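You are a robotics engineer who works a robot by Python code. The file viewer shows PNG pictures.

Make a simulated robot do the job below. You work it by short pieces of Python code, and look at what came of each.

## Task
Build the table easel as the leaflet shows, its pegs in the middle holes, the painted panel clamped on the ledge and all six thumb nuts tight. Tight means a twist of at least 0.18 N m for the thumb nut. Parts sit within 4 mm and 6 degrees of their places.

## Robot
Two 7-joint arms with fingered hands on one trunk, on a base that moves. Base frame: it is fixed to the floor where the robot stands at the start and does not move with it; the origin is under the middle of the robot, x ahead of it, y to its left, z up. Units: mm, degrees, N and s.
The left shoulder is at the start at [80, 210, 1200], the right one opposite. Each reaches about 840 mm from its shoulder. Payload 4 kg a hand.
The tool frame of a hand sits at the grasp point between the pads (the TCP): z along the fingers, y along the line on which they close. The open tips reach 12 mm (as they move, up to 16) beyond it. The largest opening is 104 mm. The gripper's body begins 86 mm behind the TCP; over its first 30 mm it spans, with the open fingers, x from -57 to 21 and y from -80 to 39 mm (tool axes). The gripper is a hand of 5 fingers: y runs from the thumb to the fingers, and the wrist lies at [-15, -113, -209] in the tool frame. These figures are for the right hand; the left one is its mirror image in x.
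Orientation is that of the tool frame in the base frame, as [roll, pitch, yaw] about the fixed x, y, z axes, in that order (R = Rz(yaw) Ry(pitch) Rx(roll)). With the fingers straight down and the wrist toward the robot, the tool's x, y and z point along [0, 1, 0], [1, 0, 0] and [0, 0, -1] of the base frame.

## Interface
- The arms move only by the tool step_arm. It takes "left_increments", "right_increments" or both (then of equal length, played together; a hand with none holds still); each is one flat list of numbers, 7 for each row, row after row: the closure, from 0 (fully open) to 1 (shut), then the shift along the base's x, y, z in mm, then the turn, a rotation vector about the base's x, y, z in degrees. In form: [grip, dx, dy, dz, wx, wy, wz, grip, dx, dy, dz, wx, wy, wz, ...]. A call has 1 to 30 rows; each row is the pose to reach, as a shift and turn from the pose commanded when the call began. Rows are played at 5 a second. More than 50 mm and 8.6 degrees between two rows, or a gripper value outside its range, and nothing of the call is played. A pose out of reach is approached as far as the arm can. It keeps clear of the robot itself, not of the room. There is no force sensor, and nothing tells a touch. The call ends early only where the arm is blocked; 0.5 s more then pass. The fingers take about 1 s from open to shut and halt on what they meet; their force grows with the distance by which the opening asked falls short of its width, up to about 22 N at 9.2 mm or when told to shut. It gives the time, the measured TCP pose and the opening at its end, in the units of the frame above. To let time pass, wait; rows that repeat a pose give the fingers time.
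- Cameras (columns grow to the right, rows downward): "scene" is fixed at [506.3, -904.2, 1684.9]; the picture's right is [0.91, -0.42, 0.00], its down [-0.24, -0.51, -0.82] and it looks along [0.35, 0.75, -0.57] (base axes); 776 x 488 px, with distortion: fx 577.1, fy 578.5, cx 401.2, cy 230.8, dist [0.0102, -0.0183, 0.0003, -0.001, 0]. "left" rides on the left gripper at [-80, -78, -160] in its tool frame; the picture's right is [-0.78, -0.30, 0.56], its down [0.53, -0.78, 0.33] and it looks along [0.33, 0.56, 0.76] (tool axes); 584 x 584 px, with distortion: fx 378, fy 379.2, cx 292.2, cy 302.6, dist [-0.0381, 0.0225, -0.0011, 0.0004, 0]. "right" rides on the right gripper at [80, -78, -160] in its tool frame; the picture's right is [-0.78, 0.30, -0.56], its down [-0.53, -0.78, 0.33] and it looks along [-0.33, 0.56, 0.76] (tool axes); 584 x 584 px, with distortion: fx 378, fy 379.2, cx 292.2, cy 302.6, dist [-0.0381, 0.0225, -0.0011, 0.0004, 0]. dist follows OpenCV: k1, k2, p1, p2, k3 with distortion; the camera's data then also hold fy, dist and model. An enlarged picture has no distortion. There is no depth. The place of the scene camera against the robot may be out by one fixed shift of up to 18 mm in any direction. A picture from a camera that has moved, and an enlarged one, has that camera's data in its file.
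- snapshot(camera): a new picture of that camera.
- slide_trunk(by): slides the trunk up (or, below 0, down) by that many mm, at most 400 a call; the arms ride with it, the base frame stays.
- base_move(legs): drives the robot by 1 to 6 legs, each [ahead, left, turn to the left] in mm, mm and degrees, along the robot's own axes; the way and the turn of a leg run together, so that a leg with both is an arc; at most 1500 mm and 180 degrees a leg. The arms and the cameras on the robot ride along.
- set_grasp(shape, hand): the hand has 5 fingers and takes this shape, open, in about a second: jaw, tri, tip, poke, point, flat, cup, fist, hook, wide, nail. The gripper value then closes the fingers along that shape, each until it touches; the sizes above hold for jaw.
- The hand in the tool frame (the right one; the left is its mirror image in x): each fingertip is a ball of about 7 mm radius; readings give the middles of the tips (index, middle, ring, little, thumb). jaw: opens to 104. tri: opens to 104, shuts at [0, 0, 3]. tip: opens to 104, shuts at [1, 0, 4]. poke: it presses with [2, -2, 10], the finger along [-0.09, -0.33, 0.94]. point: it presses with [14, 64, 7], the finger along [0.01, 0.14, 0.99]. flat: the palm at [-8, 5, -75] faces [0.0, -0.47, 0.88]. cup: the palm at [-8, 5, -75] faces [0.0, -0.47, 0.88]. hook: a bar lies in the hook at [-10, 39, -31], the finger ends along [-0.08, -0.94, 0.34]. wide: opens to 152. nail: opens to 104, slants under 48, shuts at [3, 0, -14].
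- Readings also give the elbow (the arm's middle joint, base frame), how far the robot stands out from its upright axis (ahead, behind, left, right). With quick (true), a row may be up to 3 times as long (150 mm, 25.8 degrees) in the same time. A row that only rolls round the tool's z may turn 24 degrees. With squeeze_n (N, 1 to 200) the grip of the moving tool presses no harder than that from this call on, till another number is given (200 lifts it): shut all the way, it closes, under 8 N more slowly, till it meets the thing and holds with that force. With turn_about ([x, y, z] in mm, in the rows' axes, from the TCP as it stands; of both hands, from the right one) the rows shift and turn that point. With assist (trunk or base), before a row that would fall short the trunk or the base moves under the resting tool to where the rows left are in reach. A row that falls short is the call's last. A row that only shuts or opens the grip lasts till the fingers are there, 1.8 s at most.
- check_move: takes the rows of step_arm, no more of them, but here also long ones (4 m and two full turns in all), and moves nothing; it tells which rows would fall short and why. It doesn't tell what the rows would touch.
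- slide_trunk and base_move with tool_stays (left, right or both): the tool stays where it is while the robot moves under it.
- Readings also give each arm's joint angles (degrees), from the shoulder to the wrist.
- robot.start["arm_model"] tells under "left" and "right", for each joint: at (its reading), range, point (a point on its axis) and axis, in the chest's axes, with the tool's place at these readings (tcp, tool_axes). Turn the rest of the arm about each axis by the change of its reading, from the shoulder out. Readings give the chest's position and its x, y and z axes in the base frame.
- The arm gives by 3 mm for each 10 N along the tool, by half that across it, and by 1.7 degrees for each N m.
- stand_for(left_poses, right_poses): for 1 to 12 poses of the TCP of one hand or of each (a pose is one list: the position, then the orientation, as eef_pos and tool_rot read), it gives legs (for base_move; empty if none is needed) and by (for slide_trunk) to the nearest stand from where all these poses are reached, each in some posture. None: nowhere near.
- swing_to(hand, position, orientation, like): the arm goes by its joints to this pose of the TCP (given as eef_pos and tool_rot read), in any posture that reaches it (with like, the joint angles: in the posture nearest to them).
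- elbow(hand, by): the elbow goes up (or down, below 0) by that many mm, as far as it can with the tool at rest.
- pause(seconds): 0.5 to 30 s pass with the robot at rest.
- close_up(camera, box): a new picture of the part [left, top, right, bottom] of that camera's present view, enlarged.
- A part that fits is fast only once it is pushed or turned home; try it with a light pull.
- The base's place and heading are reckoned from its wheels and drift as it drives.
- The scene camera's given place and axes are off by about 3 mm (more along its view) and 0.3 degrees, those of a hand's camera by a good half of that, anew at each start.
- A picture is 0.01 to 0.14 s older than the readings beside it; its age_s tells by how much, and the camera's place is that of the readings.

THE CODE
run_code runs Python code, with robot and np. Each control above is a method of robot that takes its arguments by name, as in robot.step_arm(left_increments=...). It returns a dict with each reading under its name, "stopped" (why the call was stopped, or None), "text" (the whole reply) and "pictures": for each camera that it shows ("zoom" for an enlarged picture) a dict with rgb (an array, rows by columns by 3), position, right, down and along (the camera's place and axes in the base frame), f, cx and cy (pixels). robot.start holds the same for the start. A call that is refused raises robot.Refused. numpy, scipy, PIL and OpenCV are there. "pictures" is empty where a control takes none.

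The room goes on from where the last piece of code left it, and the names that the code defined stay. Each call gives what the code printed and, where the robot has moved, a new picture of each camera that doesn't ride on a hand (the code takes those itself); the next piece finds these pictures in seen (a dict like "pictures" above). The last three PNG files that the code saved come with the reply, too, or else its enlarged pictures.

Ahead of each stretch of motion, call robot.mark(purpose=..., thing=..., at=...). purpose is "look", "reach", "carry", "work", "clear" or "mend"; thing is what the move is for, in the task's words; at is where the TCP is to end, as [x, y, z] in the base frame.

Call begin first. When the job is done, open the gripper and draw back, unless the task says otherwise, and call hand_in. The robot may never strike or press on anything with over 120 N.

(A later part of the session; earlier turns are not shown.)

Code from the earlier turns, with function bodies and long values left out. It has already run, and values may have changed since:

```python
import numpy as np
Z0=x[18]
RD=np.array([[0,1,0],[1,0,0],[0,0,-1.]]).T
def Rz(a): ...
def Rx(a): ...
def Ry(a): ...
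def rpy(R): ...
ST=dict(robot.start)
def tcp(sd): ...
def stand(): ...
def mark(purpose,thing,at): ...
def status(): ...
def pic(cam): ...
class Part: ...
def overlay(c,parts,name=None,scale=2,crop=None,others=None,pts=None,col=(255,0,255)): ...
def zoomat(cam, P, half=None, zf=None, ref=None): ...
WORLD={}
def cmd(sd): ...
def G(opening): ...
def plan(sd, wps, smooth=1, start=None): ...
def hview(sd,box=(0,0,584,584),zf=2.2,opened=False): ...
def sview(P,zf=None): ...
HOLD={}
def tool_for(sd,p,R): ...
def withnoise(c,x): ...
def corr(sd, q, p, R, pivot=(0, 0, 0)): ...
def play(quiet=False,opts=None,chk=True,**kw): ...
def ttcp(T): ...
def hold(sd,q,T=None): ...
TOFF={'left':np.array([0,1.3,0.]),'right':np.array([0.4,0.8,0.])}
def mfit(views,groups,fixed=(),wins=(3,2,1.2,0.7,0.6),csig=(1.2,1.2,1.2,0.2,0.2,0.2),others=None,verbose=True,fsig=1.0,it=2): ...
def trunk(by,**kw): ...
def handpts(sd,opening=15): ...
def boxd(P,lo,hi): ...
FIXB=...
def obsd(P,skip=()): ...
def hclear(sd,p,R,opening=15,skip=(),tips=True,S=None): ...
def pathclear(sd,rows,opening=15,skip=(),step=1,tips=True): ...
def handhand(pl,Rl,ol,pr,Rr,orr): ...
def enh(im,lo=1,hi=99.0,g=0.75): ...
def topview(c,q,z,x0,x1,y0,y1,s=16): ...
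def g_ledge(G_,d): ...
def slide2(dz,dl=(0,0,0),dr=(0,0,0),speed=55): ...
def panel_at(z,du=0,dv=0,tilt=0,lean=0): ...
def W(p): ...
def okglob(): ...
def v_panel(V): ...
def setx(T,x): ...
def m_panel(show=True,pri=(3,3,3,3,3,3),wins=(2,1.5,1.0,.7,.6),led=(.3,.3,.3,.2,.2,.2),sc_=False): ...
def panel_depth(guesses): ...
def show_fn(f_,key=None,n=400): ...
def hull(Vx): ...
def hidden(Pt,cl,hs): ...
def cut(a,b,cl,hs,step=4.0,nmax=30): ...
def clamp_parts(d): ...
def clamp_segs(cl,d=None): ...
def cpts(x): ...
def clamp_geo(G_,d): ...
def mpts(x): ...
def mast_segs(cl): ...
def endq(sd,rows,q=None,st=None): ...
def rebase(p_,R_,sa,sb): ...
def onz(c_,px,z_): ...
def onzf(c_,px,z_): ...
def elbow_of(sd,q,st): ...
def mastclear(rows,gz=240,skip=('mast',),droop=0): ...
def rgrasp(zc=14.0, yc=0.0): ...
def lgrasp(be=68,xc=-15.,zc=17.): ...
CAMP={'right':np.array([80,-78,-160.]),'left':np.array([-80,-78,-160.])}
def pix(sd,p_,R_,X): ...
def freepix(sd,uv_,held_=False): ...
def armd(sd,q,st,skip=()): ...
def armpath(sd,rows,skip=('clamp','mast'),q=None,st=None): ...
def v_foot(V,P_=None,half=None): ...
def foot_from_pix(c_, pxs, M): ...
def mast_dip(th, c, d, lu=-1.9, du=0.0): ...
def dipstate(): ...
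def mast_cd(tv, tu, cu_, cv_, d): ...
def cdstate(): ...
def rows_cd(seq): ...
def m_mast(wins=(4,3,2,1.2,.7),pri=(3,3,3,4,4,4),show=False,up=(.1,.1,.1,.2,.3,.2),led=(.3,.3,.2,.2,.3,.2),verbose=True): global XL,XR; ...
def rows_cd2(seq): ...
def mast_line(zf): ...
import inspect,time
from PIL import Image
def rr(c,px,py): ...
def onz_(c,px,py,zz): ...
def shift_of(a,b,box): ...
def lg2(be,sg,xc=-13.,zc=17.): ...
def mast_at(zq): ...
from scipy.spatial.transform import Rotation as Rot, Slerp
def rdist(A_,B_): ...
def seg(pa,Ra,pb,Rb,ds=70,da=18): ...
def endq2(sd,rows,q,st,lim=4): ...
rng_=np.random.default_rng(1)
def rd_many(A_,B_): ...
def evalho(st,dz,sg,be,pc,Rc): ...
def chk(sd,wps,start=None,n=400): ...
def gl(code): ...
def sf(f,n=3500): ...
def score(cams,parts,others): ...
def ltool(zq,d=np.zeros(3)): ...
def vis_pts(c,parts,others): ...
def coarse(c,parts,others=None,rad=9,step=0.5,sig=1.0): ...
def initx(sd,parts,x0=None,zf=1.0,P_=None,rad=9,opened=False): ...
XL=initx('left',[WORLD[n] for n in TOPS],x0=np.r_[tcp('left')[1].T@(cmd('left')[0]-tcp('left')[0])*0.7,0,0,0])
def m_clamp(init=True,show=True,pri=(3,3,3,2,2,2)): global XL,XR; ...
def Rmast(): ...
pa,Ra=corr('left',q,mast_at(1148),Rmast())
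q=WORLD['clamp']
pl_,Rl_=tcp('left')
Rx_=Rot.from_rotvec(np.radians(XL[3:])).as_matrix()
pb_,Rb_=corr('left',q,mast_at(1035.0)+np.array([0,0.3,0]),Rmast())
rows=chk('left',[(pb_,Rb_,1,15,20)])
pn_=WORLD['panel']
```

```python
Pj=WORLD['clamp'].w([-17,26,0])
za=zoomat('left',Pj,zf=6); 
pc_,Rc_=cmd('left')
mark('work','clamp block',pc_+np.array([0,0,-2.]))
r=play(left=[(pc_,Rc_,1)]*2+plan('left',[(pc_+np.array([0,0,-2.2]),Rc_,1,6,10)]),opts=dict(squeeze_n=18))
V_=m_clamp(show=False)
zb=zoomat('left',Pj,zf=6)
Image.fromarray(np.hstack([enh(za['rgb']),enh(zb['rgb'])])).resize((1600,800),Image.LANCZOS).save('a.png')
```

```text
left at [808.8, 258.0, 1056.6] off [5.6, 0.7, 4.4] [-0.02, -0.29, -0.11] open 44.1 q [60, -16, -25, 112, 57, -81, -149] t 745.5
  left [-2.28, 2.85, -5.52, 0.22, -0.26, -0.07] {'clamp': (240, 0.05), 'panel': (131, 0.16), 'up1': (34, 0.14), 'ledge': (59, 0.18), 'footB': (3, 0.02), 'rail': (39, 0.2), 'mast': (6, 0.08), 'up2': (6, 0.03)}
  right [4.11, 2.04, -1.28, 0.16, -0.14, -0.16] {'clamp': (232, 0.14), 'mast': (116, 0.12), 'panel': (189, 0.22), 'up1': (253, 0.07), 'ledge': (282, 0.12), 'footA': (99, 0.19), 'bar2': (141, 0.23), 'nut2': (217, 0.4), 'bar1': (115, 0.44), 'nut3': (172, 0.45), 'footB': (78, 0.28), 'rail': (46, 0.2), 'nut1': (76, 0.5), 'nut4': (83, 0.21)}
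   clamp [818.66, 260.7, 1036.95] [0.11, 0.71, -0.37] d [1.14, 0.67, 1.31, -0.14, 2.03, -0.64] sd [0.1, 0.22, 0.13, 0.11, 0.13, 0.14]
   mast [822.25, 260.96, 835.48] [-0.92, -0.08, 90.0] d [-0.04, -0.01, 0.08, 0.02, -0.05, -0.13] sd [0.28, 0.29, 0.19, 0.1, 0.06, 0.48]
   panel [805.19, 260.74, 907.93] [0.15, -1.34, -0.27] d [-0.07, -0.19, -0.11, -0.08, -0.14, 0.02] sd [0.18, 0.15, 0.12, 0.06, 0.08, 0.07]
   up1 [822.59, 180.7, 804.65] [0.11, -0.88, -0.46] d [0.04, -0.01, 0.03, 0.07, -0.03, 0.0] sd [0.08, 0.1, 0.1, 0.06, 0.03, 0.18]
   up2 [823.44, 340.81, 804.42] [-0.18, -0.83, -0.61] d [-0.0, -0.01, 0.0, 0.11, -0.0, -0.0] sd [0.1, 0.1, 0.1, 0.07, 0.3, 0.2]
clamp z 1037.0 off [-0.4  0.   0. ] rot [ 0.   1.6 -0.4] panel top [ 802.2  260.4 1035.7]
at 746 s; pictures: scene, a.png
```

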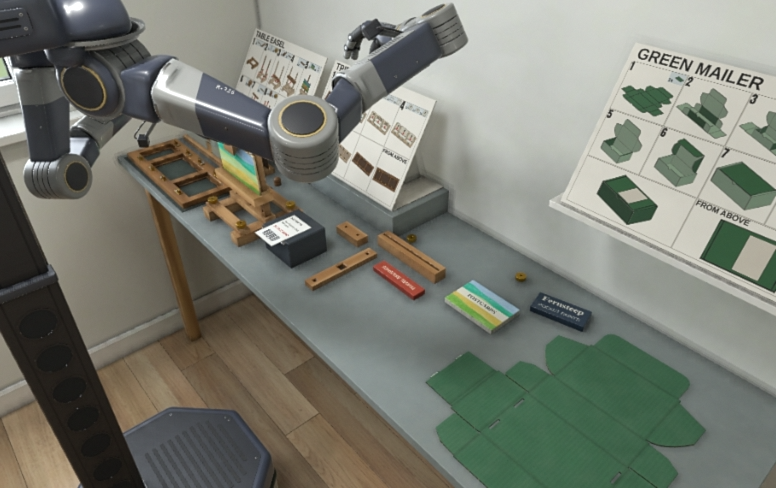

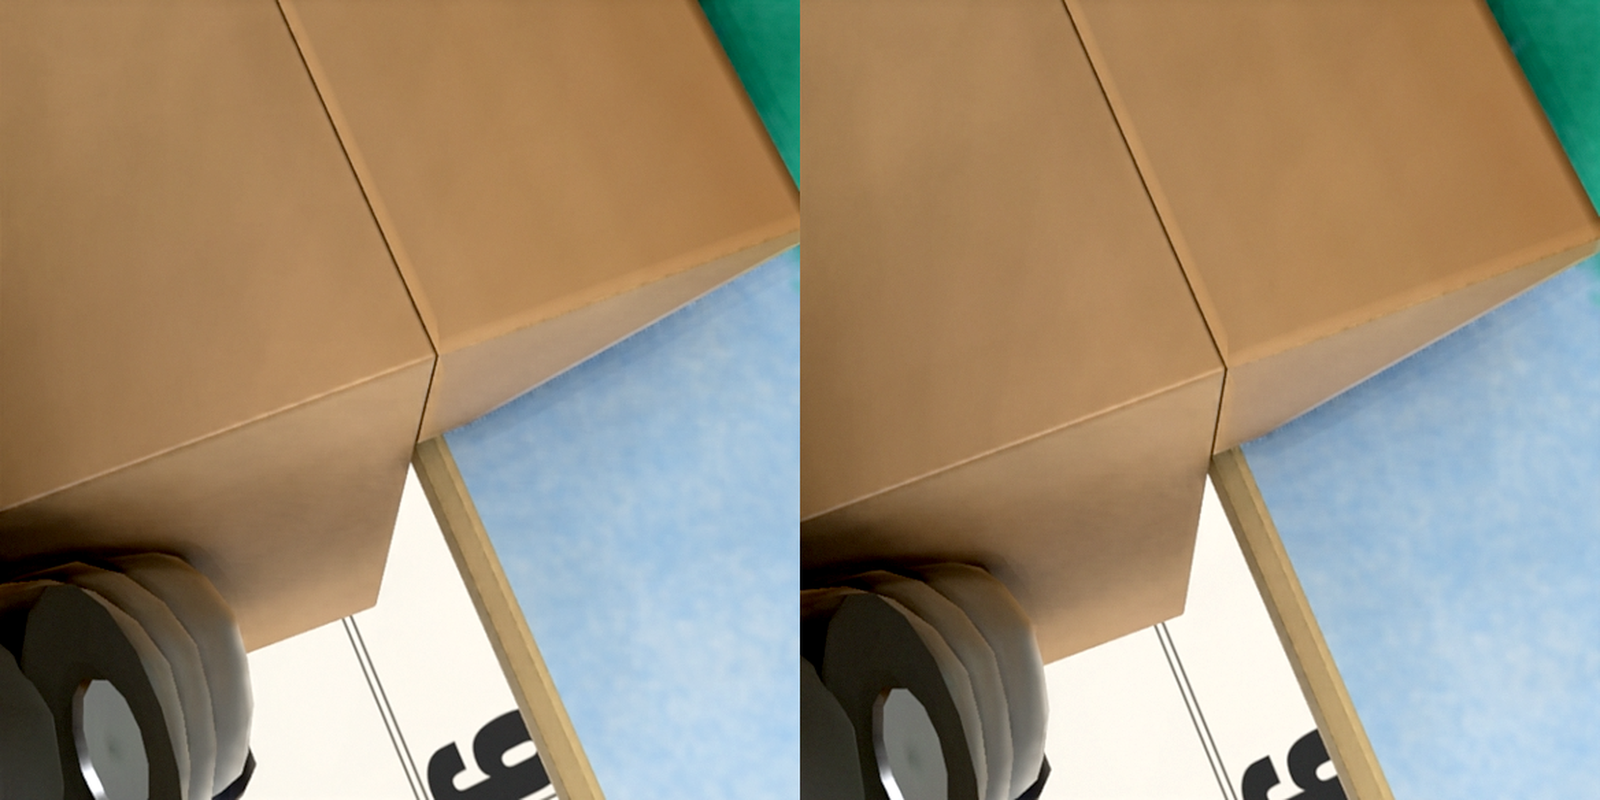

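```python
qR0=np.array(ST['right_joint angles'],float); pR0,RR0=cmd('right')
topc=WORLD['top'].p
OFFB=43.
for dz in (0,-60,-100,-150):
  st=stand().copy(); st[3]+=dz; up=np.array([0,0,dz])
  for yw in (90,-90):
    Rg=Rz(yw)@RD; pg=np.array([topc[0],topc[1],Z0+12])-OFFB*Rg[:,0]
    pa=pg+[0,0,70]
    pv=np.array([818.,261-OFFB,1175]); pf=np.array([819.,261-OFFB,1096])
    mid=np.array([800.,40,1150])
    rws=seg(pR0+up,RR0,pa,Rg)+seg(pa,Rg,pg,Rg)
    q1,m1,t1=endq2('right',rws,qR0,st,lim=0)
    if t1>900: print(dz,yw,'pick fails',m1); continue
    q2,m2,t2=endq2('right',seg(pg,Rg,pa,Rg)+seg(pa,Rg,mid,Rz(yw/3)@RD)+seg(mid,Rz(yw/3)@RD,pv,RD),q1,st,lim=0)
    q3,m3,t3=endq2('right',seg(pv,RD,pf,RD),q2,st,lim=0)
    print(dz,yw,round(m1),q1.round(),round(m2),q2.round(),round(m3),q3.round(),t1+t2+t3)
```

```text
0 90 pick fails -1
0 -90 12 [ -1.  32. -61.  42.   5. -90. 138.] 2 [ -60.   48.    8.   80.  -36. -100.   38.] 20 [-60.  39.   9.  77. -34. -90.  44.] 399.5997783089218
-60 90 27 [  24.   53.  -85.   30.  108.  -62. -101.] 18 [-14.  93. -85.  80.  55. -97.  90.] 21 [-14.  85. -92.  80.  49. -91.  95.] 270.5937160671672
-60 -90 2 [  11.   36.  -75.   58.   13. -101.  139.] 2 [-14.  96. -88.  80.  58. -95.  91.] 23 [-14.  88. -94.  80.  52. -89.  96.] 345.56964815528994
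-100 90 28 [ 30.  56. -88.  41. 106. -63. -93.] 20 [-15. 104. -90.  78.  67. -94.  90.] 24 [-14.  96. -96.  80.  60. -88.  96.] 254.48680821397554
-100 -90 3 [  15.   51.  -97.   66.   37. -102.  151.] 2 [-15. 102. -87.  78.  64. -96.  90.] 22 [-14.  94. -94.  80.  58. -90.  95.] 335.53702470589116
-150 90 27 [ 35.  61. -89.  51. 105. -65. -85.] 8 [-15. 116. -96.  74.  80. -91.  88.] 12 [ -15.  109. -102.   79.   74.  -85.   95.] 238.5616704174148
-150 -90 2 [  16.   62. -105.   74.   51. -104.  156.] 2 [-15. 109. -87.  74.  71. -97.  86.] 18 [-14. 102. -93.  79.  65. -91.  93.] 335.6618690171762
at 746 s; pictures: none, as the robot has not moved
```

```python
st=stand().copy(); st[3]-=90
qL0=np.array(ST['left_joint angles'],float); pL0,RL0=cmd('left')
pts_={'sB':[818,181,1112],'uB':[818,181,1084],'sA':[819,342,1112],'uA':[819,342,1084],'m':[817,261,1145],'eB':[802,165,1160],'eA':[802,359,1160],'eA2':[802,359,1084]}
pv=np.array([818.,261-OFFB,1175]); pf=np.array([819.,261-OFFB,1096])
o_=[]
for u_ in (680,710,740):
  for v_ in (330,380,430):
    for z_ in (1090,1130,1170):
      for yw in (0,-15,-30):
        for pit in (0,12):
          R_=Rz(yw)@Ry(pit)@RL0; p_=np.array([u_,v_,z_],float)
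          vis=sum(freepix('left',pix('left',p_,R_,X)[0]) for X in pts_.values())
          if vis<8: continue
          hh=min(handhand(p_,R_,70,pv,RD,32),handhand(p_,R_,70,pf,RD,32))
          hc=hclear('left',p_,R_,70,skip=('top',))[0]
          if hh<40 or hc<50: continue
          q1,m1,t1=endq2('left',seg(pL0+[0,0,-90],RL0,p_,R_),qL0,st,lim=0)
          cam=p_+R_@CAMP['left']
          o_.append((round(np.linalg.norm(cam-[818,261,1110])),round(m1),round(t1),p_.tolist(),yw,pit,hh,hc,cam.round().tolist()))
o_.sort(key=lambda t:t[0]+1.5*t[2]-3*min(t[1],20))
for t in o_[:12]: print(t)
```

```text
at 746 s; pictures: none, as the robot has not moved
```

```python
o_=[]
for u_ in (650,680,710,740):
  for v_ in (330,380,430,480):
    for z_ in (1090,1130,1170,1210):
      for yw in (10,0,-15,-30):
        for pit in (-12,0,12):
          R_=Rz(yw)@Ry(pit)@RL0; p_=np.array([u_,v_,z_],float)
          vis=[k for k,X in pts_.items() if not freepix('left',pix('left',p_,R_,X)[0])]
          if len(vis)>2: continue
          hh=min(handhand(p_,R_,70,pv,RD,32),handhand(p_,R_,70,pf,RD,32))
          hc=hclear('left',p_,R_,70,skip=('top',))[0]
          if hh<35 or hc<45: continue
          q1,m1,t1=endq2('left',seg(pL0+[0,0,-90],RL0,p_,R_),qL0,st,lim=0)
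          cam=p_+R_@CAMP['left']
          o_.append((round(np.linalg.norm(cam-[818,261,1110])),round(m1),round(t1),p_.tolist(),yw,pit,hh,hc,cam.round().tolist(),vis))
o_.sort(key=lambda t:t[0]+1.5*t[2]-3*min(t[1],20)+30*len(t[-1]))
for t in o_[:12]: print(t)
print(len(o_))
```

```text
(289, 10, 27, [740.0, 330.0, 1130.0], 10, -12, 37.4, 51.6, [551.0, 373.0, 1106.0], ['m', 'eA'])
(319, 4, 39, [710.0, 330.0, 1170.0], 10, -12, 35.6, 89.7, [521.0, 373.0, 1146.0], ['m'])
(376, 7, 43, [740.0, 480.0, 1170.0], 10, -12, 92.0, 118.1, [551.0, 523.0, 1146.0], [])
(324, 6, 39, [740.0, 380.0, 1170.0], 0, -12, 38.2, 80.9, [561.0, 455.0, 1146.0], ['m', 'eA'])
(362, 4, 50, [740.0, 430.0, 1210.0], 0, -12, 44.1, 115.8, [561.0, 505.0, 1186.0], [])
(323, 2, 56, [710.0, 330.0, 1170.0], -15, -12, 46.6, 104.5, [557.0, 449.0, 1146.0], ['eB'])
(343, 9, 37, [740.0, 430.0, 1170.0], 10, -12, 53.3, 86.7, [551.0, 473.0, 1146.0], ['sA', 'eA'])
(381, 7, 50, [740.0, 480.0, 1210.0], 10, -12, 78.8, 138.6, [551.0, 523.0, 1186.0], [])
(374, 7, 38, [740.0, 480.0, 1130.0], 10, -12, 114.8, 106.5, [551.0, 523.0, 1106.0], ['eA'])
(356, 3, 43, [740.0, 430.0, 1170.0], 0, -12, 62.3, 91.5, [561.0, 505.0, 1146.0], ['eA'])
(340, 5, 39, [710.0, 380.0, 1170.0], 10, -12, 46.7, 101.0, [521.0, 423.0, 1146.0], ['m', 'eA'])
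(347, 2, 52, [680.0, 330.0, 1170.0], 10, -12, 57.2, 118.0, [491.0, 373.0, 1146.0], ['m'])
136
at 746 s; pictures: none, as the robot has not moved
```

```python
o_=[];st1=stand().copy()
back_=pL0+np.array([0,0,3.])-55*RL0[:,2]
qb,mb,tb=endq2('left',seg(pL0,RL0,back_,RL0),qL0,st1,lim=0); print(qb,mb)
t0=time.time()
for it in range(60000):
    p_=np.array([rng_.uniform(680,880),rng_.uniform(330,520),rng_.uniform(1100,1300)])
    R_=Rz(rng_.uniform(-100,20))@Ry(rng_.uniform(-50,10))@Rx(rng_.uniform(-60,30))@RD
    if not all(freepix('left',pix('left',p_,R_,pts_[k])[0]) for k in ('sB','uB','sA','uA','m','eA2')): continue
    cam=p_+R_@CAMP['left']
    if np.linalg.norm(cam-[818,261,1110])>400 or cam[2]>1330: continue
    hh=min(handhand(p_,R_,60,pv,RD,32),handhand(p_,R_,60,pf,RD,32))
    hc=hclear('left',p_,R_,60,skip=('top',))[0]
    if hh<45 or hc<55: continue
    q1,m1,t1=endq2('left',seg(back_,RL0,p_+[0,0,90],R_),qb,st1,lim=0)
    if t1>900: continue
    o_.append((round(np.linalg.norm(cam-[818,261,1110])),round(m1),round(t1),p_.round().tolist(),R_,hh,hc,cam.round().tolist(),q1.round().tolist(),round(rdist(R_,RL0)),round(rdist(R_,RD))))
    if time.time()-t0>60: break
o_.sort(key=lambda t:0.5*t[0]+1.0*t[2]-4*min(t[1],20)+0.5*t[-1])
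for t in o_[:10]: print(t[:4],t[5:],t[4][:,2].round(2))
print(len(o_))
```

```text
[  61.76  -23.87  -18.15  122.58   57.89  -90.74 -150.77] 21.23465690299983
(244, 19, 70, [864.0, 378.0, 1146.0]) (72.7, 60.0, [687.0, 456.0, 1178.0], [61.0, 34.0, -20.0, 90.0, 93.0, -93.0, -82.0], 48, 78) [ 0.62 -0.38 -0.69]
(232, 19, 90, [879.0, 388.0, 1156.0]) (62.1, 77.2, [709.0, 411.0, 1248.0], [55.0, 45.0, -23.0, 98.0, 70.0, -96.0, -61.0], 47, 62) [ 0.45 -0.02 -0.89]
(270, 19, 68, [858.0, 429.0, 1121.0]) (114.3, 65.7, [675.0, 485.0, 1160.0], [64.0, 34.0, -18.0, 86.0, 89.0, -94.0, -84.0], 50, 70) [ 0.63 -0.3  -0.72]
(251, 18, 72, [849.0, 382.0, 1150.0]) (68.9, 57.5, [668.0, 453.0, 1170.0], [63.0, 30.0, -19.0, 92.0, 96.0, -92.0, -79.0], 54, 75) [ 0.65 -0.42 -0.63]
(294, 17, 70, [716.0, 394.0, 1113.0]) (63.3, 77.4, [533.0, 331.0, 1138.0], [85.0, -17.0, -6.0, 130.0, 83.0, -89.0, -81.0], 74, 52) [ 0.77  0.05 -0.64]
(262, 19, 90, [823.0, 385.0, 1163.0]) (50.9, 61.2, [639.0, 419.0, 1219.0], [66.0, 29.0, -18.0, 106.0, 84.0, -93.0, -60.0], 58, 61) [ 0.59 -0.27 -0.76]
(279, 17, 72, [850.0, 426.0, 1121.0]) (117.2, 63.2, [671.0, 494.0, 1155.0], [64.0, 33.0, -17.0, 81.0, 96.0, -95.0, -79.0], 61, 71) [ 0.59 -0.46 -0.67]
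(269, 19, 93, [820.0, 401.0, 1158.0]) (61.0, 57.8, [641.0, 423.0, 1230.0], [66.0, 32.0, -18.0, 107.0, 79.0, -96.0, -58.0], 58, 56) [ 0.53 -0.18 -0.83]
(288, 18, 89, [756.0, 414.0, 1112.0]) (80.1, 55.5, [573.0, 396.0, 1175.0], [77.0, 8.0, -12.0, 117.0, 79.0, -94.0, -61.0], 73, 47) [ 0.63 -0.17 -0.76]
(298, 16, 68, [793.0, 440.0, 1112.0]) (102.9, 64.5, [600.0, 464.0, 1128.0], [73.0, 18.0, -12.0, 97.0, 93.0, -95.0, -83.0], 60, 66) [ 0.74 -0.28 -0.61]
2516
at 746 s; pictures: none, as the robot has not moved
```

```python
cand=o_[2]; pV=np.array(cand[3]); RV=cand[4]
HP=handpts('left',60); HPw=HP[:,:3]@RV.T+pV
print('bar clear',(boxd(HPw,[800,160,1080],[836,362,1185])-HP[:,3]).min())
pc_,Rc_=cmd('left')
p_up=pc_+np.array([0,0,3.2])
bk=p_up-55*Rc_[:,2]
wL=[(bk,Rc_,G(72),120,30),(np.array([745,335,1175.]),Rot.from_rotvec(0.4*Rot.from_matrix(RV@Rc_.T).as_rotvec()).as_matrix()@Rc_,G(66),200,38),(pV+[0,0,90],RV,G(60),200,38)]
rowsL=chk('left',wL,start=(p_up,Rc_,G(72)))
print(pathclear('left',rowsL,70,skip=('top',)))
print(armpath('left',rowsL,skip=()))
Rg=Rz(90.04)@RD; pg=np.array([topc[0],topc[1],Z0+12])-OFFB*Rg[:,0]
pa=pg+[0,0,62]
rowsR=plan('right',[(pa+[0,0,90+20],Rg,G(56),230,38)])
print(len(rowsL),len(rowsR),pathclear('right',rowsR,60)[-3:])
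chk('right',[(pa+[0,0,110],Rg,G(56),230,38)]);
print(hclear('right',pg,Rg,56,skip=('top',)),hclear('right',pg,Rg,56,skip=('top','table')))
print(FIXB.keys())
```

```text
bar clear 23.37558050564914
11 1 every row is in reach
[(5.9, 'clamp'), (8.2, 'clamp'), (25.4, 'clamp'), (40.3, 'mast'), (45.6, 'mast'), (65.4, 'mast'), (73.5, 'mast'), (82.0, 'up2'), (93.2, 'up2'), (114.5, 'up2'), (127.5, 'up2')]
[(104, 'clamp'), (125, 'clamp'), (146, 'mast'), (163, 'up2'), (180, 'up2'), (200, 'up2'), (202, 'up2'), (200, 'up2'), (204, 'up2'), (214, 'up2'), (220, 'up2')]
11 9 [(175.4, 'printer'), (132.6, 'printer'), (112.8, 'printer')]
9 1 every row is in reach
(1.0, 'table') (9.4, 'brush')
dict_keys(['table', 'shelf', 'wall', 'label', 'pframe', 'rack', 'wshelf', 'wleaf', 'mailer'])
at 746 s; pictures: scene
```

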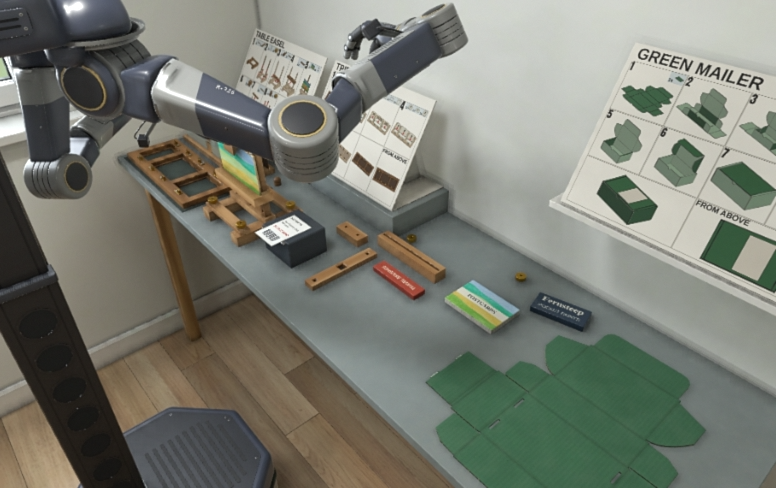

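```python
pV=pV+np.array([0,22.,0])
pc_,Rc_=cmd('left'); p_up=pc_+np.array([0,0,1.8])
mark('clear','clamp block',pV)
r=play(left=[(p_up,Rc_,1),(p_up,Rc_,G(72))],opts=dict(squeeze_n=12))
HOLD.pop('left',None)
V_=m_clamp(init=False,show=False)
bk=p_up-55*Rc_[:,2]
wL=[(bk,Rc_,G(72),120,30),(np.array([745,345,1175.]),Rot.from_rotvec(0.4*Rot.from_matrix(RV@Rc_.T).as_rotvec()).as_matrix()@Rc_,G(66),200,38),(pV+[0,0,90],RV,G(60),200,38)]
rowsL=plan('left',wL)
pg[2]=Z0+13; pa=pg+[0,0,62]
rowsR=plan('right',[(pa+[0,0,90],Rg,G(54),230,38)])
mark('reach','top bar',pg)
r=play(left=rowsL,right=rowsR)
r=trunk(-90)
status()
```

```text
left at [811.5, 259.8, 1054.8] off [8.2, 2.5, 0.8] [0.14, 0.11, -0.15] open 73.1 q [60, -16, -25, 112, 57, -81, -149] t 747.2
  left [-2.82, 2.09, -5.8, 0.22, -0.14, -0.14] {'clamp': (279, 0.06), 'panel': (126, 0.12), 'up1': (36, 0.14), 'ledge': (70, 0.16), 'footB': (3, 0.11), 'rail': (36, 0.25), 'mast': (2, 0.27), 'up2': (6, 0.01)}
  right [4.33, 1.3, -0.47, 0.18, -0.18, -0.04] {'clamp': (203, 0.08), 'mast': (114, 0.12), 'panel': (178, 0.25), 'up1': (268, 0.06), 'ledge': (286, 0.09), 'footA': (100, 0.17), 'bar2': (143, 0.25), 'nut2': (221, 0.42), 'bar1': (118, 0.44), 'nut3': (170, 0.4), 'footB': (77, 0.31), 'rail': (47, 0.16), 'nut1': (77, 0.49), 'nut4': (83, 0.25)}
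   clamp [818.62, 260.7, 1037.2] [0.1, 0.88, -0.26] d [-0.0, -0.01, 0.27, -0.01, 0.17, 0.11] sd [0.1, 0.21, 0.13, 0.11, 0.12, 0.14]
   mast [822.21, 260.94, 835.61] [-0.89, -0.07, 89.99] d [-0.03, -0.02, 0.14, -0.02, 0.03, -0.01] sd [0.28, 0.3, 0.24, 0.11, 0.06, 0.51]
   panel [805.17, 260.71, 908.11] [0.15, -1.26, -0.3] d [-0.01, -0.04, 0.17, -0.0, 0.09, -0.03] sd [0.22, 0.15, 0.13, 0.06, 0.08, 0.1]
   up1 [822.62, 180.69, 804.63] [0.08, -0.88, -0.47] d [0.03, -0.01, -0.02, -0.02, 0.0, -0.01] sd [0.08, 0.1, 0.09, 0.06, 0.03, 0.18]
   up2 [823.44, 340.82, 804.42] [-0.28, -0.83, -0.61] d [0.0, 0.01, -0.0, -0.1, 0.0, 0.0] sd [0.1, 0.1, 0.1, 0.06, 0.3, 0.2]
clamp z 1037.2 off [-0.5 -0.   0. ] rot [ 0.   1.8 -0.2] panel top [ 802.4  260.4 1035.9]
left at [864.8, 452.1, 1210.5] off [6.8, 1.1, -0.5] [0.3, -0.21, -0.27] open 59.4 q [62, 36, -13, 82, 88, -97, -86] t 750.6
right at [911.0, -87.6, 967.3] off [3.8, 1.4, 2.3] [0.3, -0.1, 0.11] open 54.1 q [37, 61, -89, 53, 104, -65, -85] t 750.6
left at [864.3, 452.4, 1120.1] off [6.3, 1.4, -0.9] [0.3, -0.21, -0.27] open 59.4 q [62, 36, -13, 82, 88, -97, -86] t 752.3
right at [910.2, -89.0, 878.6] off [3.0, -0.1, 3.6] [0.3, -0.1, 0.11] open 54.1 q [37, 61, -89, 53, 105, -65, -85] t 752.3
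chest 1400.9 -> 1308.4
left [ 864.32  452.36 1120.1 ] rot [  2.2  -46.02 -53.65] open 59.4 tri q [62, 36, -13, 82, 88, -97, -86] elb [528.0, 417.0, 1055.0]
right [910.22 -89.05 878.6 ] rot [ 0.16 -0.31 90.15] open 54.1 tri q [37, 61, -89, 53, 105, -65, -85] elb [654.0, -318.0, 1166.0]
stand [ 374.98   61.84    0.05 1308.4 ] t 752.3
at 752 s; pictures: scene, 6767_zoom.png, 6769_zoom.png, 6771_zoom.png
```

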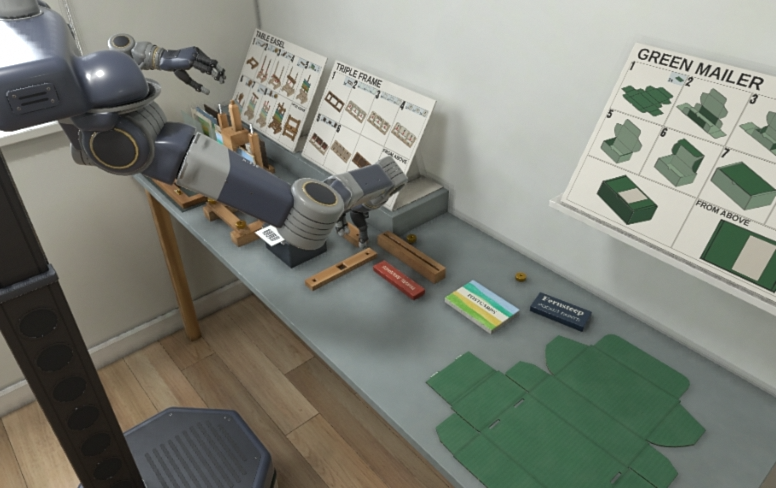

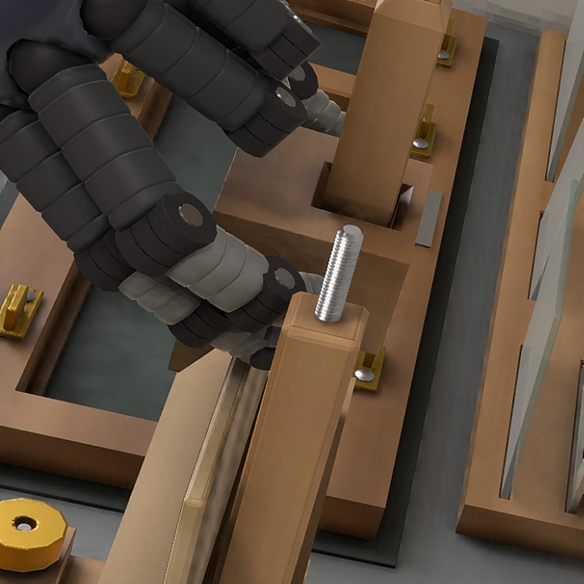

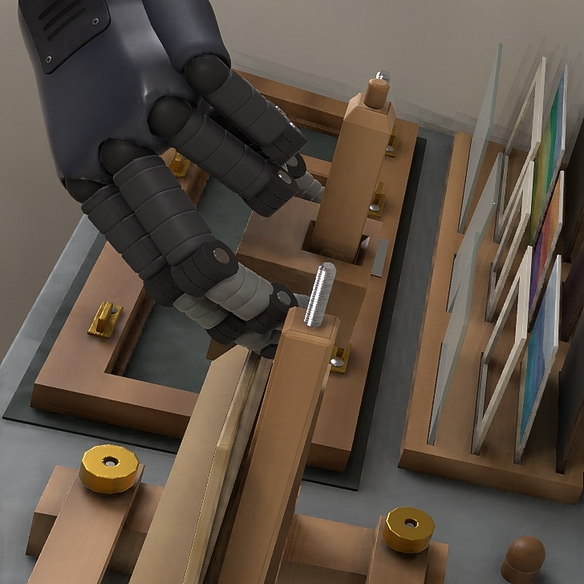

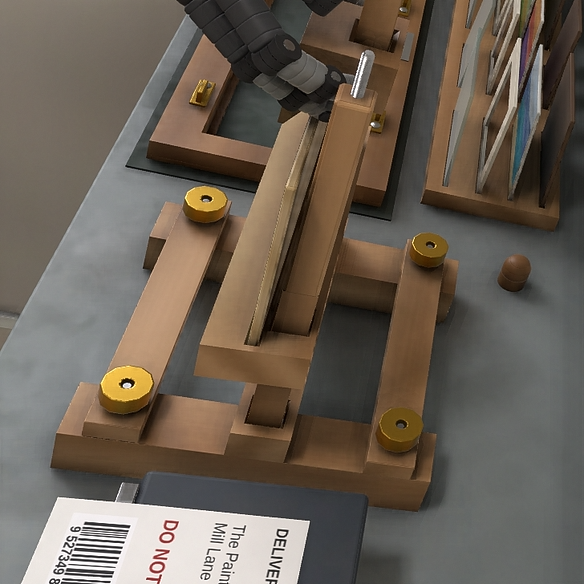

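```python
XR=initx('right',[WORLD[n] for n in ('top','pegblock','printer','holder')],opened=True,rad=7)
TR_=setx(hview('right',opened=True),XR)
V=mfit([TR_],[('top',(1.5,1.5,.1,.1,.1,1.0))],fixed=['pegblock','printer','holder'],csig=(3,3,3,.3,.3,.3))
XR=np.array(V[0][0]['x'])
overlay(withnoise(pic('right'),XR),[WORLD[n] for n in ('top','pegblock','printer','holder','nut6')],'a.png',scale=1.7)
Image.fromarray(pic('left')['rgb']).resize((900,900),Image.LANCZOS).save('b.png')
pt_,Rt_=ttcp(V[0]); print(pt_,pt_-cmd('right')[0],WORLD['top'],TOFF)
```

```text
init right [ 2.6  2.9 -1.2  0.   0.   0. ] 6.37 1.9
  right [3.15, 4.9, 1.16, -0.02, -0.27, -0.16] {'top': (374, 0.13), 'printer': (340, 0.11), 'pegblock': (41, 0.11), 'holder': (42, 0.13)}
   top [864.02, -87.71, 799.97] [0.0, 0.03, 90.29] d [-0.22, 1.3, -0.04, -0.03, 0.0, 0.25] sd [0.14, 0.1, 0.1, 0.09, 0.09, 0.07]
[906.02 -84.42 878.46] [-1.22  4.57  3.5 ] top p=[864.02, -87.71, 799.97] yaw=90.29 zaxis=[0.0, 0.0] {'left': array([0. , 1.3, 0. ]), 'right': array([0.4, 0.8, 0. ])}
at 752 s; pictures: a.png, b.png
```

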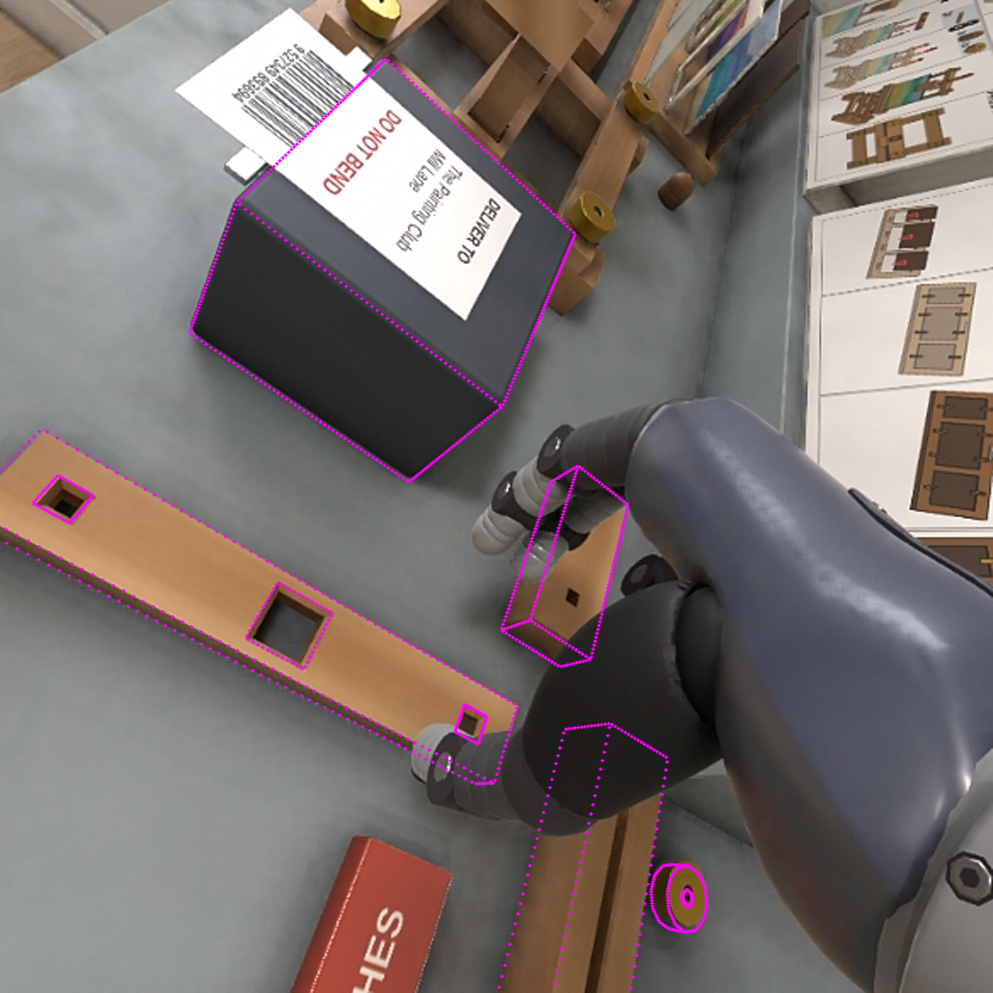

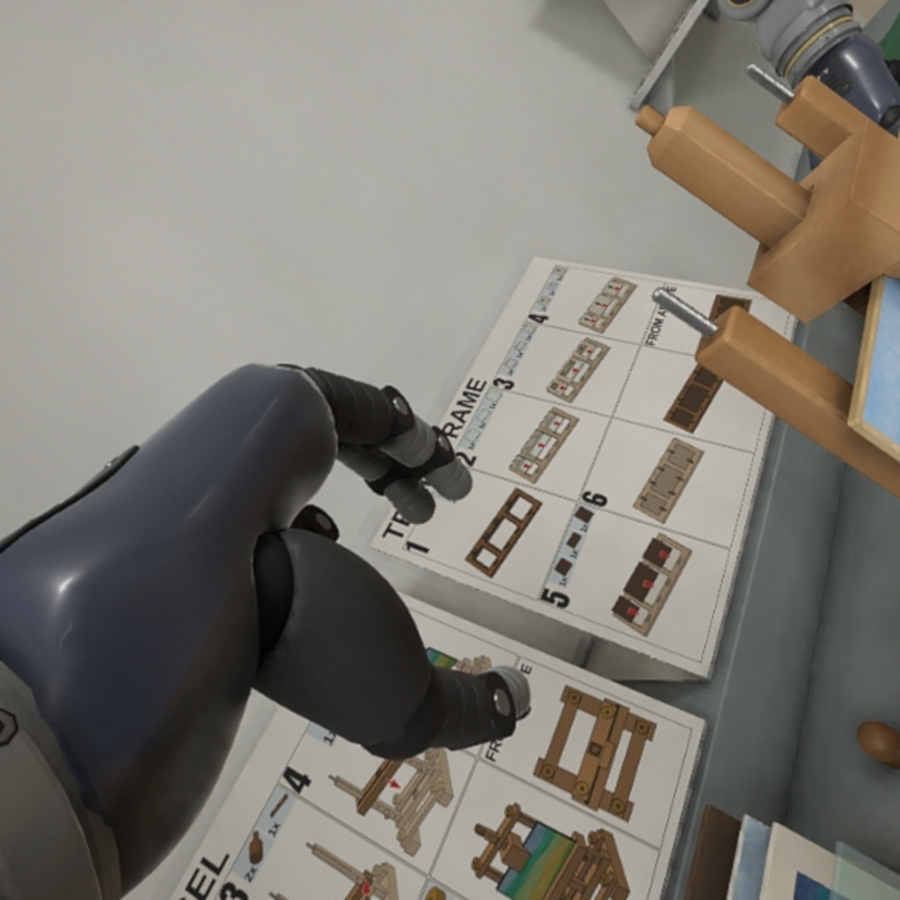

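```python
tp=WORLD['top']; Rg=Rz(tp.yaw())@RD
pg=np.array([tp.p[0],tp.p[1],Z0+12.5])-OFFB*Rg[:,0]+1.5*Rg[:,1]
pc_,Rc_=cmd('right')
k_=0.85
dp=pg-(pc_+k_*(pt_-pc_))
Rn=Rg@Rt_.T@Rc_
pn=pc_+dp
print(pn,rdist(Rn,Rc_))
mark('reach','top bar',pg)
rows=plan('right',[(pn+[0,0,18],Rn,G(50),130,30),(pn,Rn,G(48),60,30)])
r=play(right=rows)
TR_=setx(hview('right',opened=True),XR)
V=mfit([TR_],[('top',(.2,.2,.1,.1,.1,.2))],fixed=['pegblock','printer','holder'],csig=(3,3,3,.3,.3,.3))
XR=np.array(V[0][0]['x']); pt_,Rt_=ttcp(V[0]); print('true tcp',pt_,'want',pg)
overlay(withnoise(pic('right'),XR),[WORLD[n] for n in ('top',)],'a.png',scale=1.7)
```

```text
[908.04 -89.88 809.47] 0.42729959816237
right at [910.9, -88.3, 812.6] off [2.8, 1.6, 3.1] [0.23, 0.06, 0.34] open 48.0 q [30, 55, -86, 39, 105, -63, -95] t 753.8
  right [3.92, 4.67, 0.45, 0.23, -0.01, -0.07] {'top': (335, 0.07), 'printer': (257, 0.04), 'pegblock': (12, 0.12), 'holder': (30, 0.08)}
   top [863.82, -87.96, 799.9] [0.01, 0.06, 90.14] d [-0.2, -0.25, -0.07, -0.03, 0.0, -0.15] sd [0.12, 0.1, 0.09, 0.09, 0.09, 0.08]
true tcp [905.99 -85.45 812.88] want [907.01 -86.   812.45]
at 754 s; pictures: scene, a.png
```

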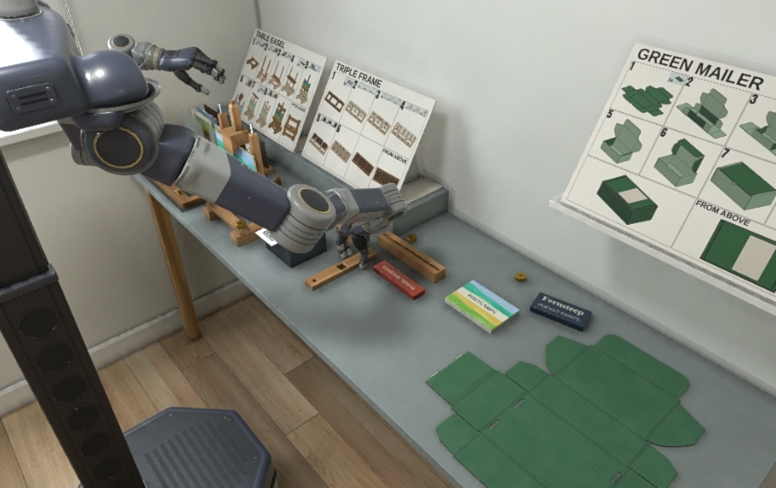

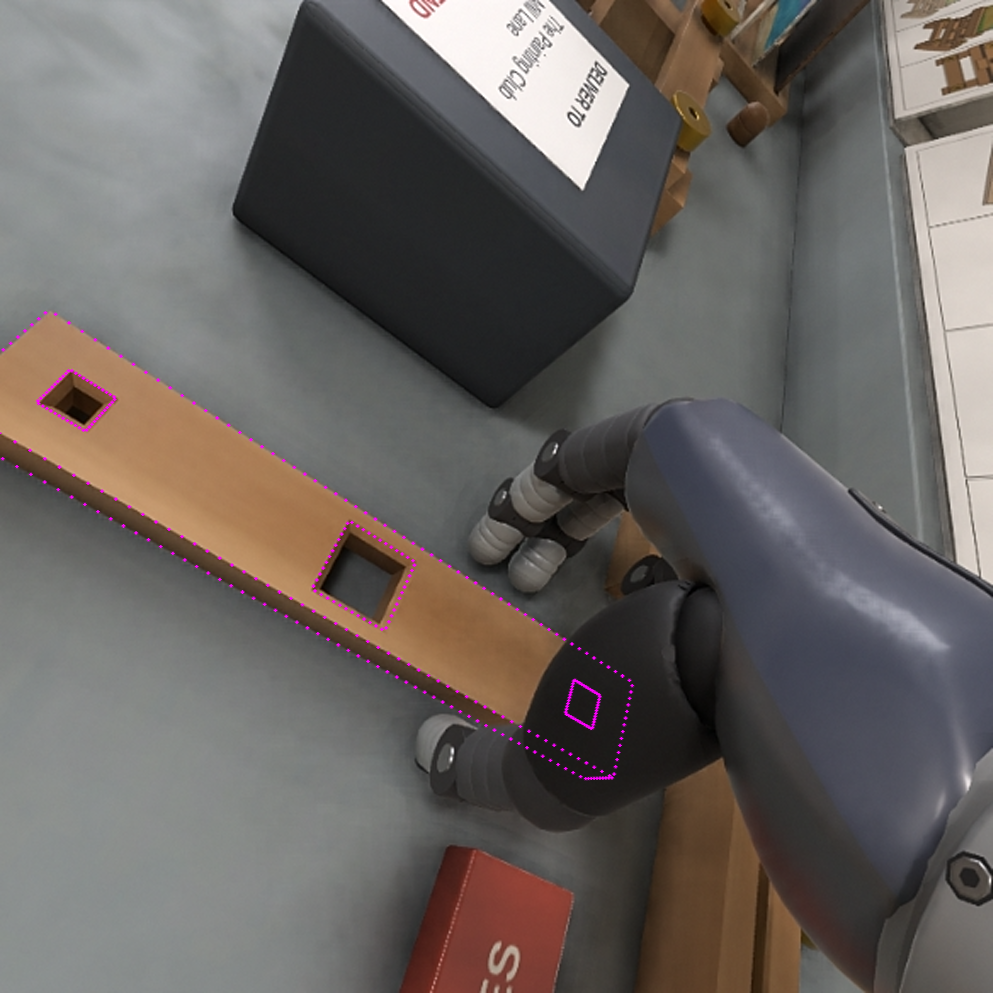

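```python
pc_,Rc_=cmd('right'); pn=pc_+np.array([0.6,-0.6,-0.3])
r=play(right=[(pn,Rc_,G(44)),(pn,Rc_,1.0)],opts=dict(squeeze_n=15))
mark('carry','top bar',[819,218,1096])
r=play(right=plan('right',[(pn+[0,0,25],Rc_,1.0,60,30)]),opts=dict(squeeze_n=15))
tp=WORLD['top']; tp.p=tp.p+[0,0,25]
TR_=setx(hview('right'),XR)
V=mfit([TR_],[('top',(2,2,2,2,3,2),tp.w([0,-43,7]))],fixed=['pegblock','printer','holder'],csig=(3,3,3,.3,.3,.3),wins=(4,3,2,1.2,.7,.6))
XR=np.array(V[0][0]['x']); hold('right',WORLD['top'],V[0])
overlay(withnoise(pic('right'),XR),[WORLD[n] for n in ('top',)],'a.png',scale=1.7)
print(ST['right_fingertips'])
```

```text
right at [910.6, -90.3, 812.4] off [1.9, 0.2, 3.2] [0.13, 0.06, 0.24] open 31.7 q [30, 55, -86, 39, 105, -63, -95] t 754.9
right at [911.7, -89.9, 838.2] off [3.1, 0.5, 4.0] [0.03, -0.04, 0.14] open 29.3 q [33, 58, -88, 45, 105, -64, -91] t 756.2
  right [4.28, 4.69, 1.32, 0.03, -0.15, -0.07] {'top': (342, 0.07), 'printer': (313, 0.09), 'pegblock': (46, 0.11), 'holder': (43, 0.11)}
   top [864.46, -85.36, 821.77] [-3.31, 1.15, 90.64] d [0.16, 3.15, -0.66, -1.07, -3.32, 0.54] sd [0.16, 0.25, 0.47, 0.28, 0.28, 0.15]
  in hand [42.04, 1.54, 15.3] [176.6, -1.0, 89.6] tcp [906.5, -86.7, 837.0] cmd off [-2.1, 3.8, 2.8]
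[[8.3, 21.8, 4.6], [-9.3, 21.9, 3.7], [-25.4, -4.4, -64.9], [-36.8, -6.0, -70.0], [0.7, -20.0, 2.2]]
at 756 s; pictures: scene, a.png
```

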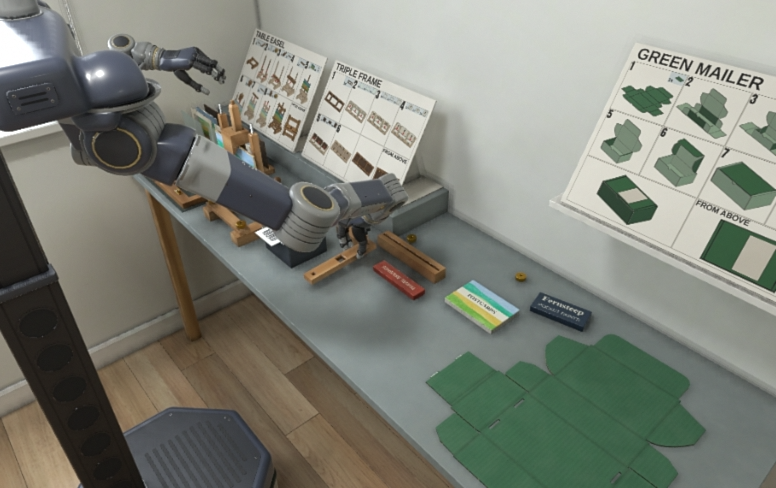

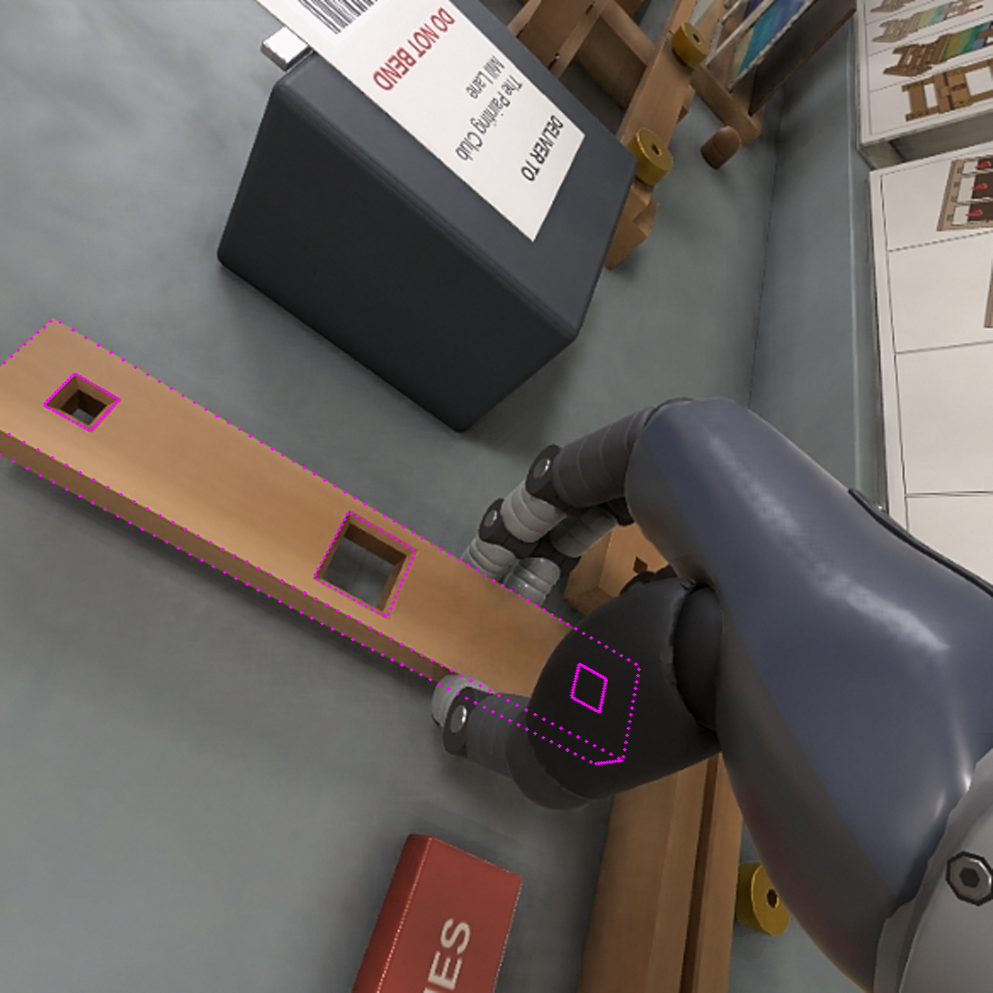

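```python
def up_at(n,zq): q=WORLD[n]; return q.p+q.R[:,2]*(zq-q.p[2])/q.R[2,2]
def top_target(zq):
    a,b=up_at('up1',1100),up_at('up2',1100)
    yw=np.degrees(np.arctan2(b[1]-a[1],b[0]-a[0]))-90
    c=(a+b)/2; m=mast_at(1100); print('   studs mid',c.round(1),'mast',m.round(1),'span',round(np.linalg.norm(b-a),2),'yaw',round(yw,2))
    c=(c+m)/2+WORLD['mast'].R[:,2]*(zq-1100)
    return c,Ry(-0.85)@Rz(yw)
print(WORLD['top'].R.round(2))
ct,Rt=top_target(1160)
hv,Rv=tool_for('right',ct,Rt)
print(hv,rpy(Rv@RD.T))
pc_,Rc_=cmd('right')
def slerp(Ra,Rb,t): return Rot.from_rotvec(t*Rot.from_matrix(Rb@Ra.T).as_rotvec()).as_matrix()@Ra
wps=[(np.array([895,-80,950.]),slerp(Rc_,Rv,0.12),1,200,30),(np.array([850,20,1150.]),slerp(Rc_,Rv,0.55),1,200,30),(hv+[0,-55,22],slerp(Rc_,Rv,0.95),1,180,30),(hv,Rv,1,80,25)]
rows=chk('right',wps)
print(pathclear('right',rows,32,skip=('top',)))
print(armpath('right',rows,skip=('top',)))
pl_,Rl_=tcp('left'); HP=handpts('left',60); HPw=HP[:,:3]@Rl_.T+pl_
bc=np.array([[x,y,z_] for x in (-16,16) for y in np.linspace(-98,98,15) for z_ in (0,13.8)])
o_=[]
for p_,R_,g_ in rows:
    Pw=(bc@HOLD['right'][3].T+HOLD['right'][2])@R_.T+p_
    d_=obsd(Pw,skip=('top',)); k_=min(d_,key=lambda k:d_[k].min()); o_.append((round(d_[k_].min()),k_,round((np.linalg.norm(Pw[:,None]-HPw[None],axis=2)-HP[:,3]).min())))
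print(o_, handhand(pl_,Rl_,60,hv,Rv,32)); print(endq('right',rows))
```

```text
[[-0.01 -1.   -0.06]
 [ 1.   -0.01  0.02]
 [-0.02 -0.06  1.  ]]
   studs mid [ 818.6  261.3 1100. ] mast [ 818.1  260.6 1100. ] span 162.0 yaw -0.39
[ 814.9   218.05 1172.7 ] [ 3.42 -1.78 -0.82]
21 1 every row is in reach
[(39.9, 'brush'), (53.5, 'printer'), (71.4, 'printer'), (92.0, 'printer'), (113.2, 'printer'), (139.0, 'printer'), (159.6, 'up1'), (152.4, 'up1'), (146.3, 'up1'), (140.8, 'up1'), (126.6, 'up1'), (108.9, 'up1'), (93.3, 'up1'), (81.0, 'up1'), (73.3, 'up1'), (71.4, 'up1'), (71.0, 'up1'), (64.9, 'up1'), (59.4, 'up1'), (46.9, 'mast'), (40.9, 'mast')]
[(147, 'brush'), (185, 'brush'), (215, 'printer'), (238, 'printer'), (257, 'printer'), (259, 'up1'), (250, 'up1'), (244, 'up1'), (241, 'up1'), (243, 'up1'), (235, 'up1'), (222, 'up1'), (212, 'up1'), (204, 'up1'), (200, 'up1'), (200, 'up1'), (199, 'up1'), (192, 'up1'), (182, 'mast'), (172, 'mast'), (167, 'mast')]
[(32, 'table', 559), (56, 'printer', 535), (56, 'printer', 512), (74, 'printer', 484), (94, 'label', 449), (123, 'label', 415), (111, 'panel', 382), (90, 'panel', 349), (77, 'up1', 319), (64, 'up1', 290), (49, 'up1', 260), (40, 'up1', 230), (42, 'up1', 200), (34, 'mast', 172), (39, 'mast', 145), (47, 'mast', 120), (49, 'mast', 100), (44, 'mast', 86), (38, 'mast', 72), (33, 'mast', 58), (30, 'mast', 52)] 174.6
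(array([-12.71, 105.31, -93.43,  82.6 ,  66.85, -89.75,  97.17]), np.float64(15.989452875266466), np.float64(6.227729382250973e-13))
at 756 s; pictures: scene
```

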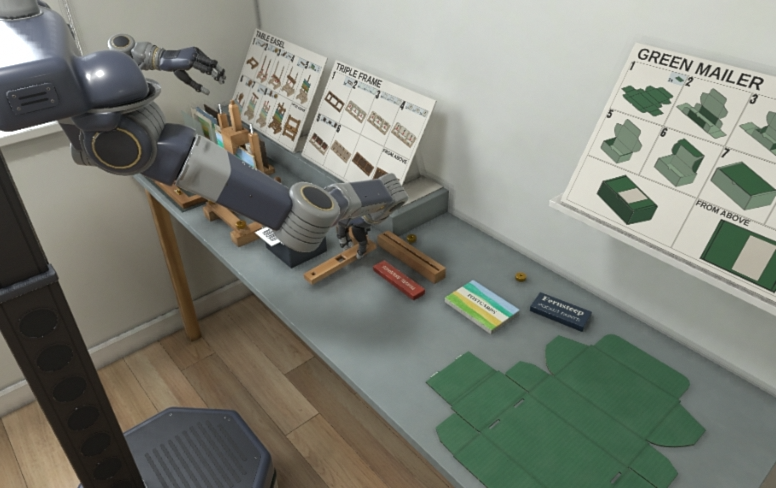

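```python
wps=[(np.array([895,-82,960.]),slerp(Rc_,Rv,0.12),1,200,30),(np.array([850,5,1185.]),slerp(Rc_,Rv,0.5),1,200,30),(hv+[0,-55,30],slerp(Rc_,Rv,0.95),1,170,30),(hv+[0,0,3],Rv,1,70,25)]
rows=chk('right',wps)
r=play(right=rows,opts=dict(squeeze_n=18))
pr_,Rr_=tcp('right')
WORLD['top']=Part('top','top',cmd('right')[0]+Rr_@HOLD['right'][2],R=Rr_@HOLD['right'][3])
EZ=[WORLD[n] for n in ('mast','up1','up2','panel','clamp','top')]
overlay(pic('right'),EZ,'a.png',scale=1.6); overlay(pic('left'),EZ,'b.png',scale=1.6)
Image.fromarray(sview(np.array([818,261,1130.]),5)['rgb']).save('c.png')
```

```text
22 1 every row is in reach
right at [818.1, 218.7, 1178.9] off [3.2, 0.6, 3.2] [-0.32, -0.11, -0.15] open 28.4 q [-12, 104, -91, 84, 65, -92, 97] t 761.0
at 761 s; pictures: scene, a.png, b.png, c.png
```

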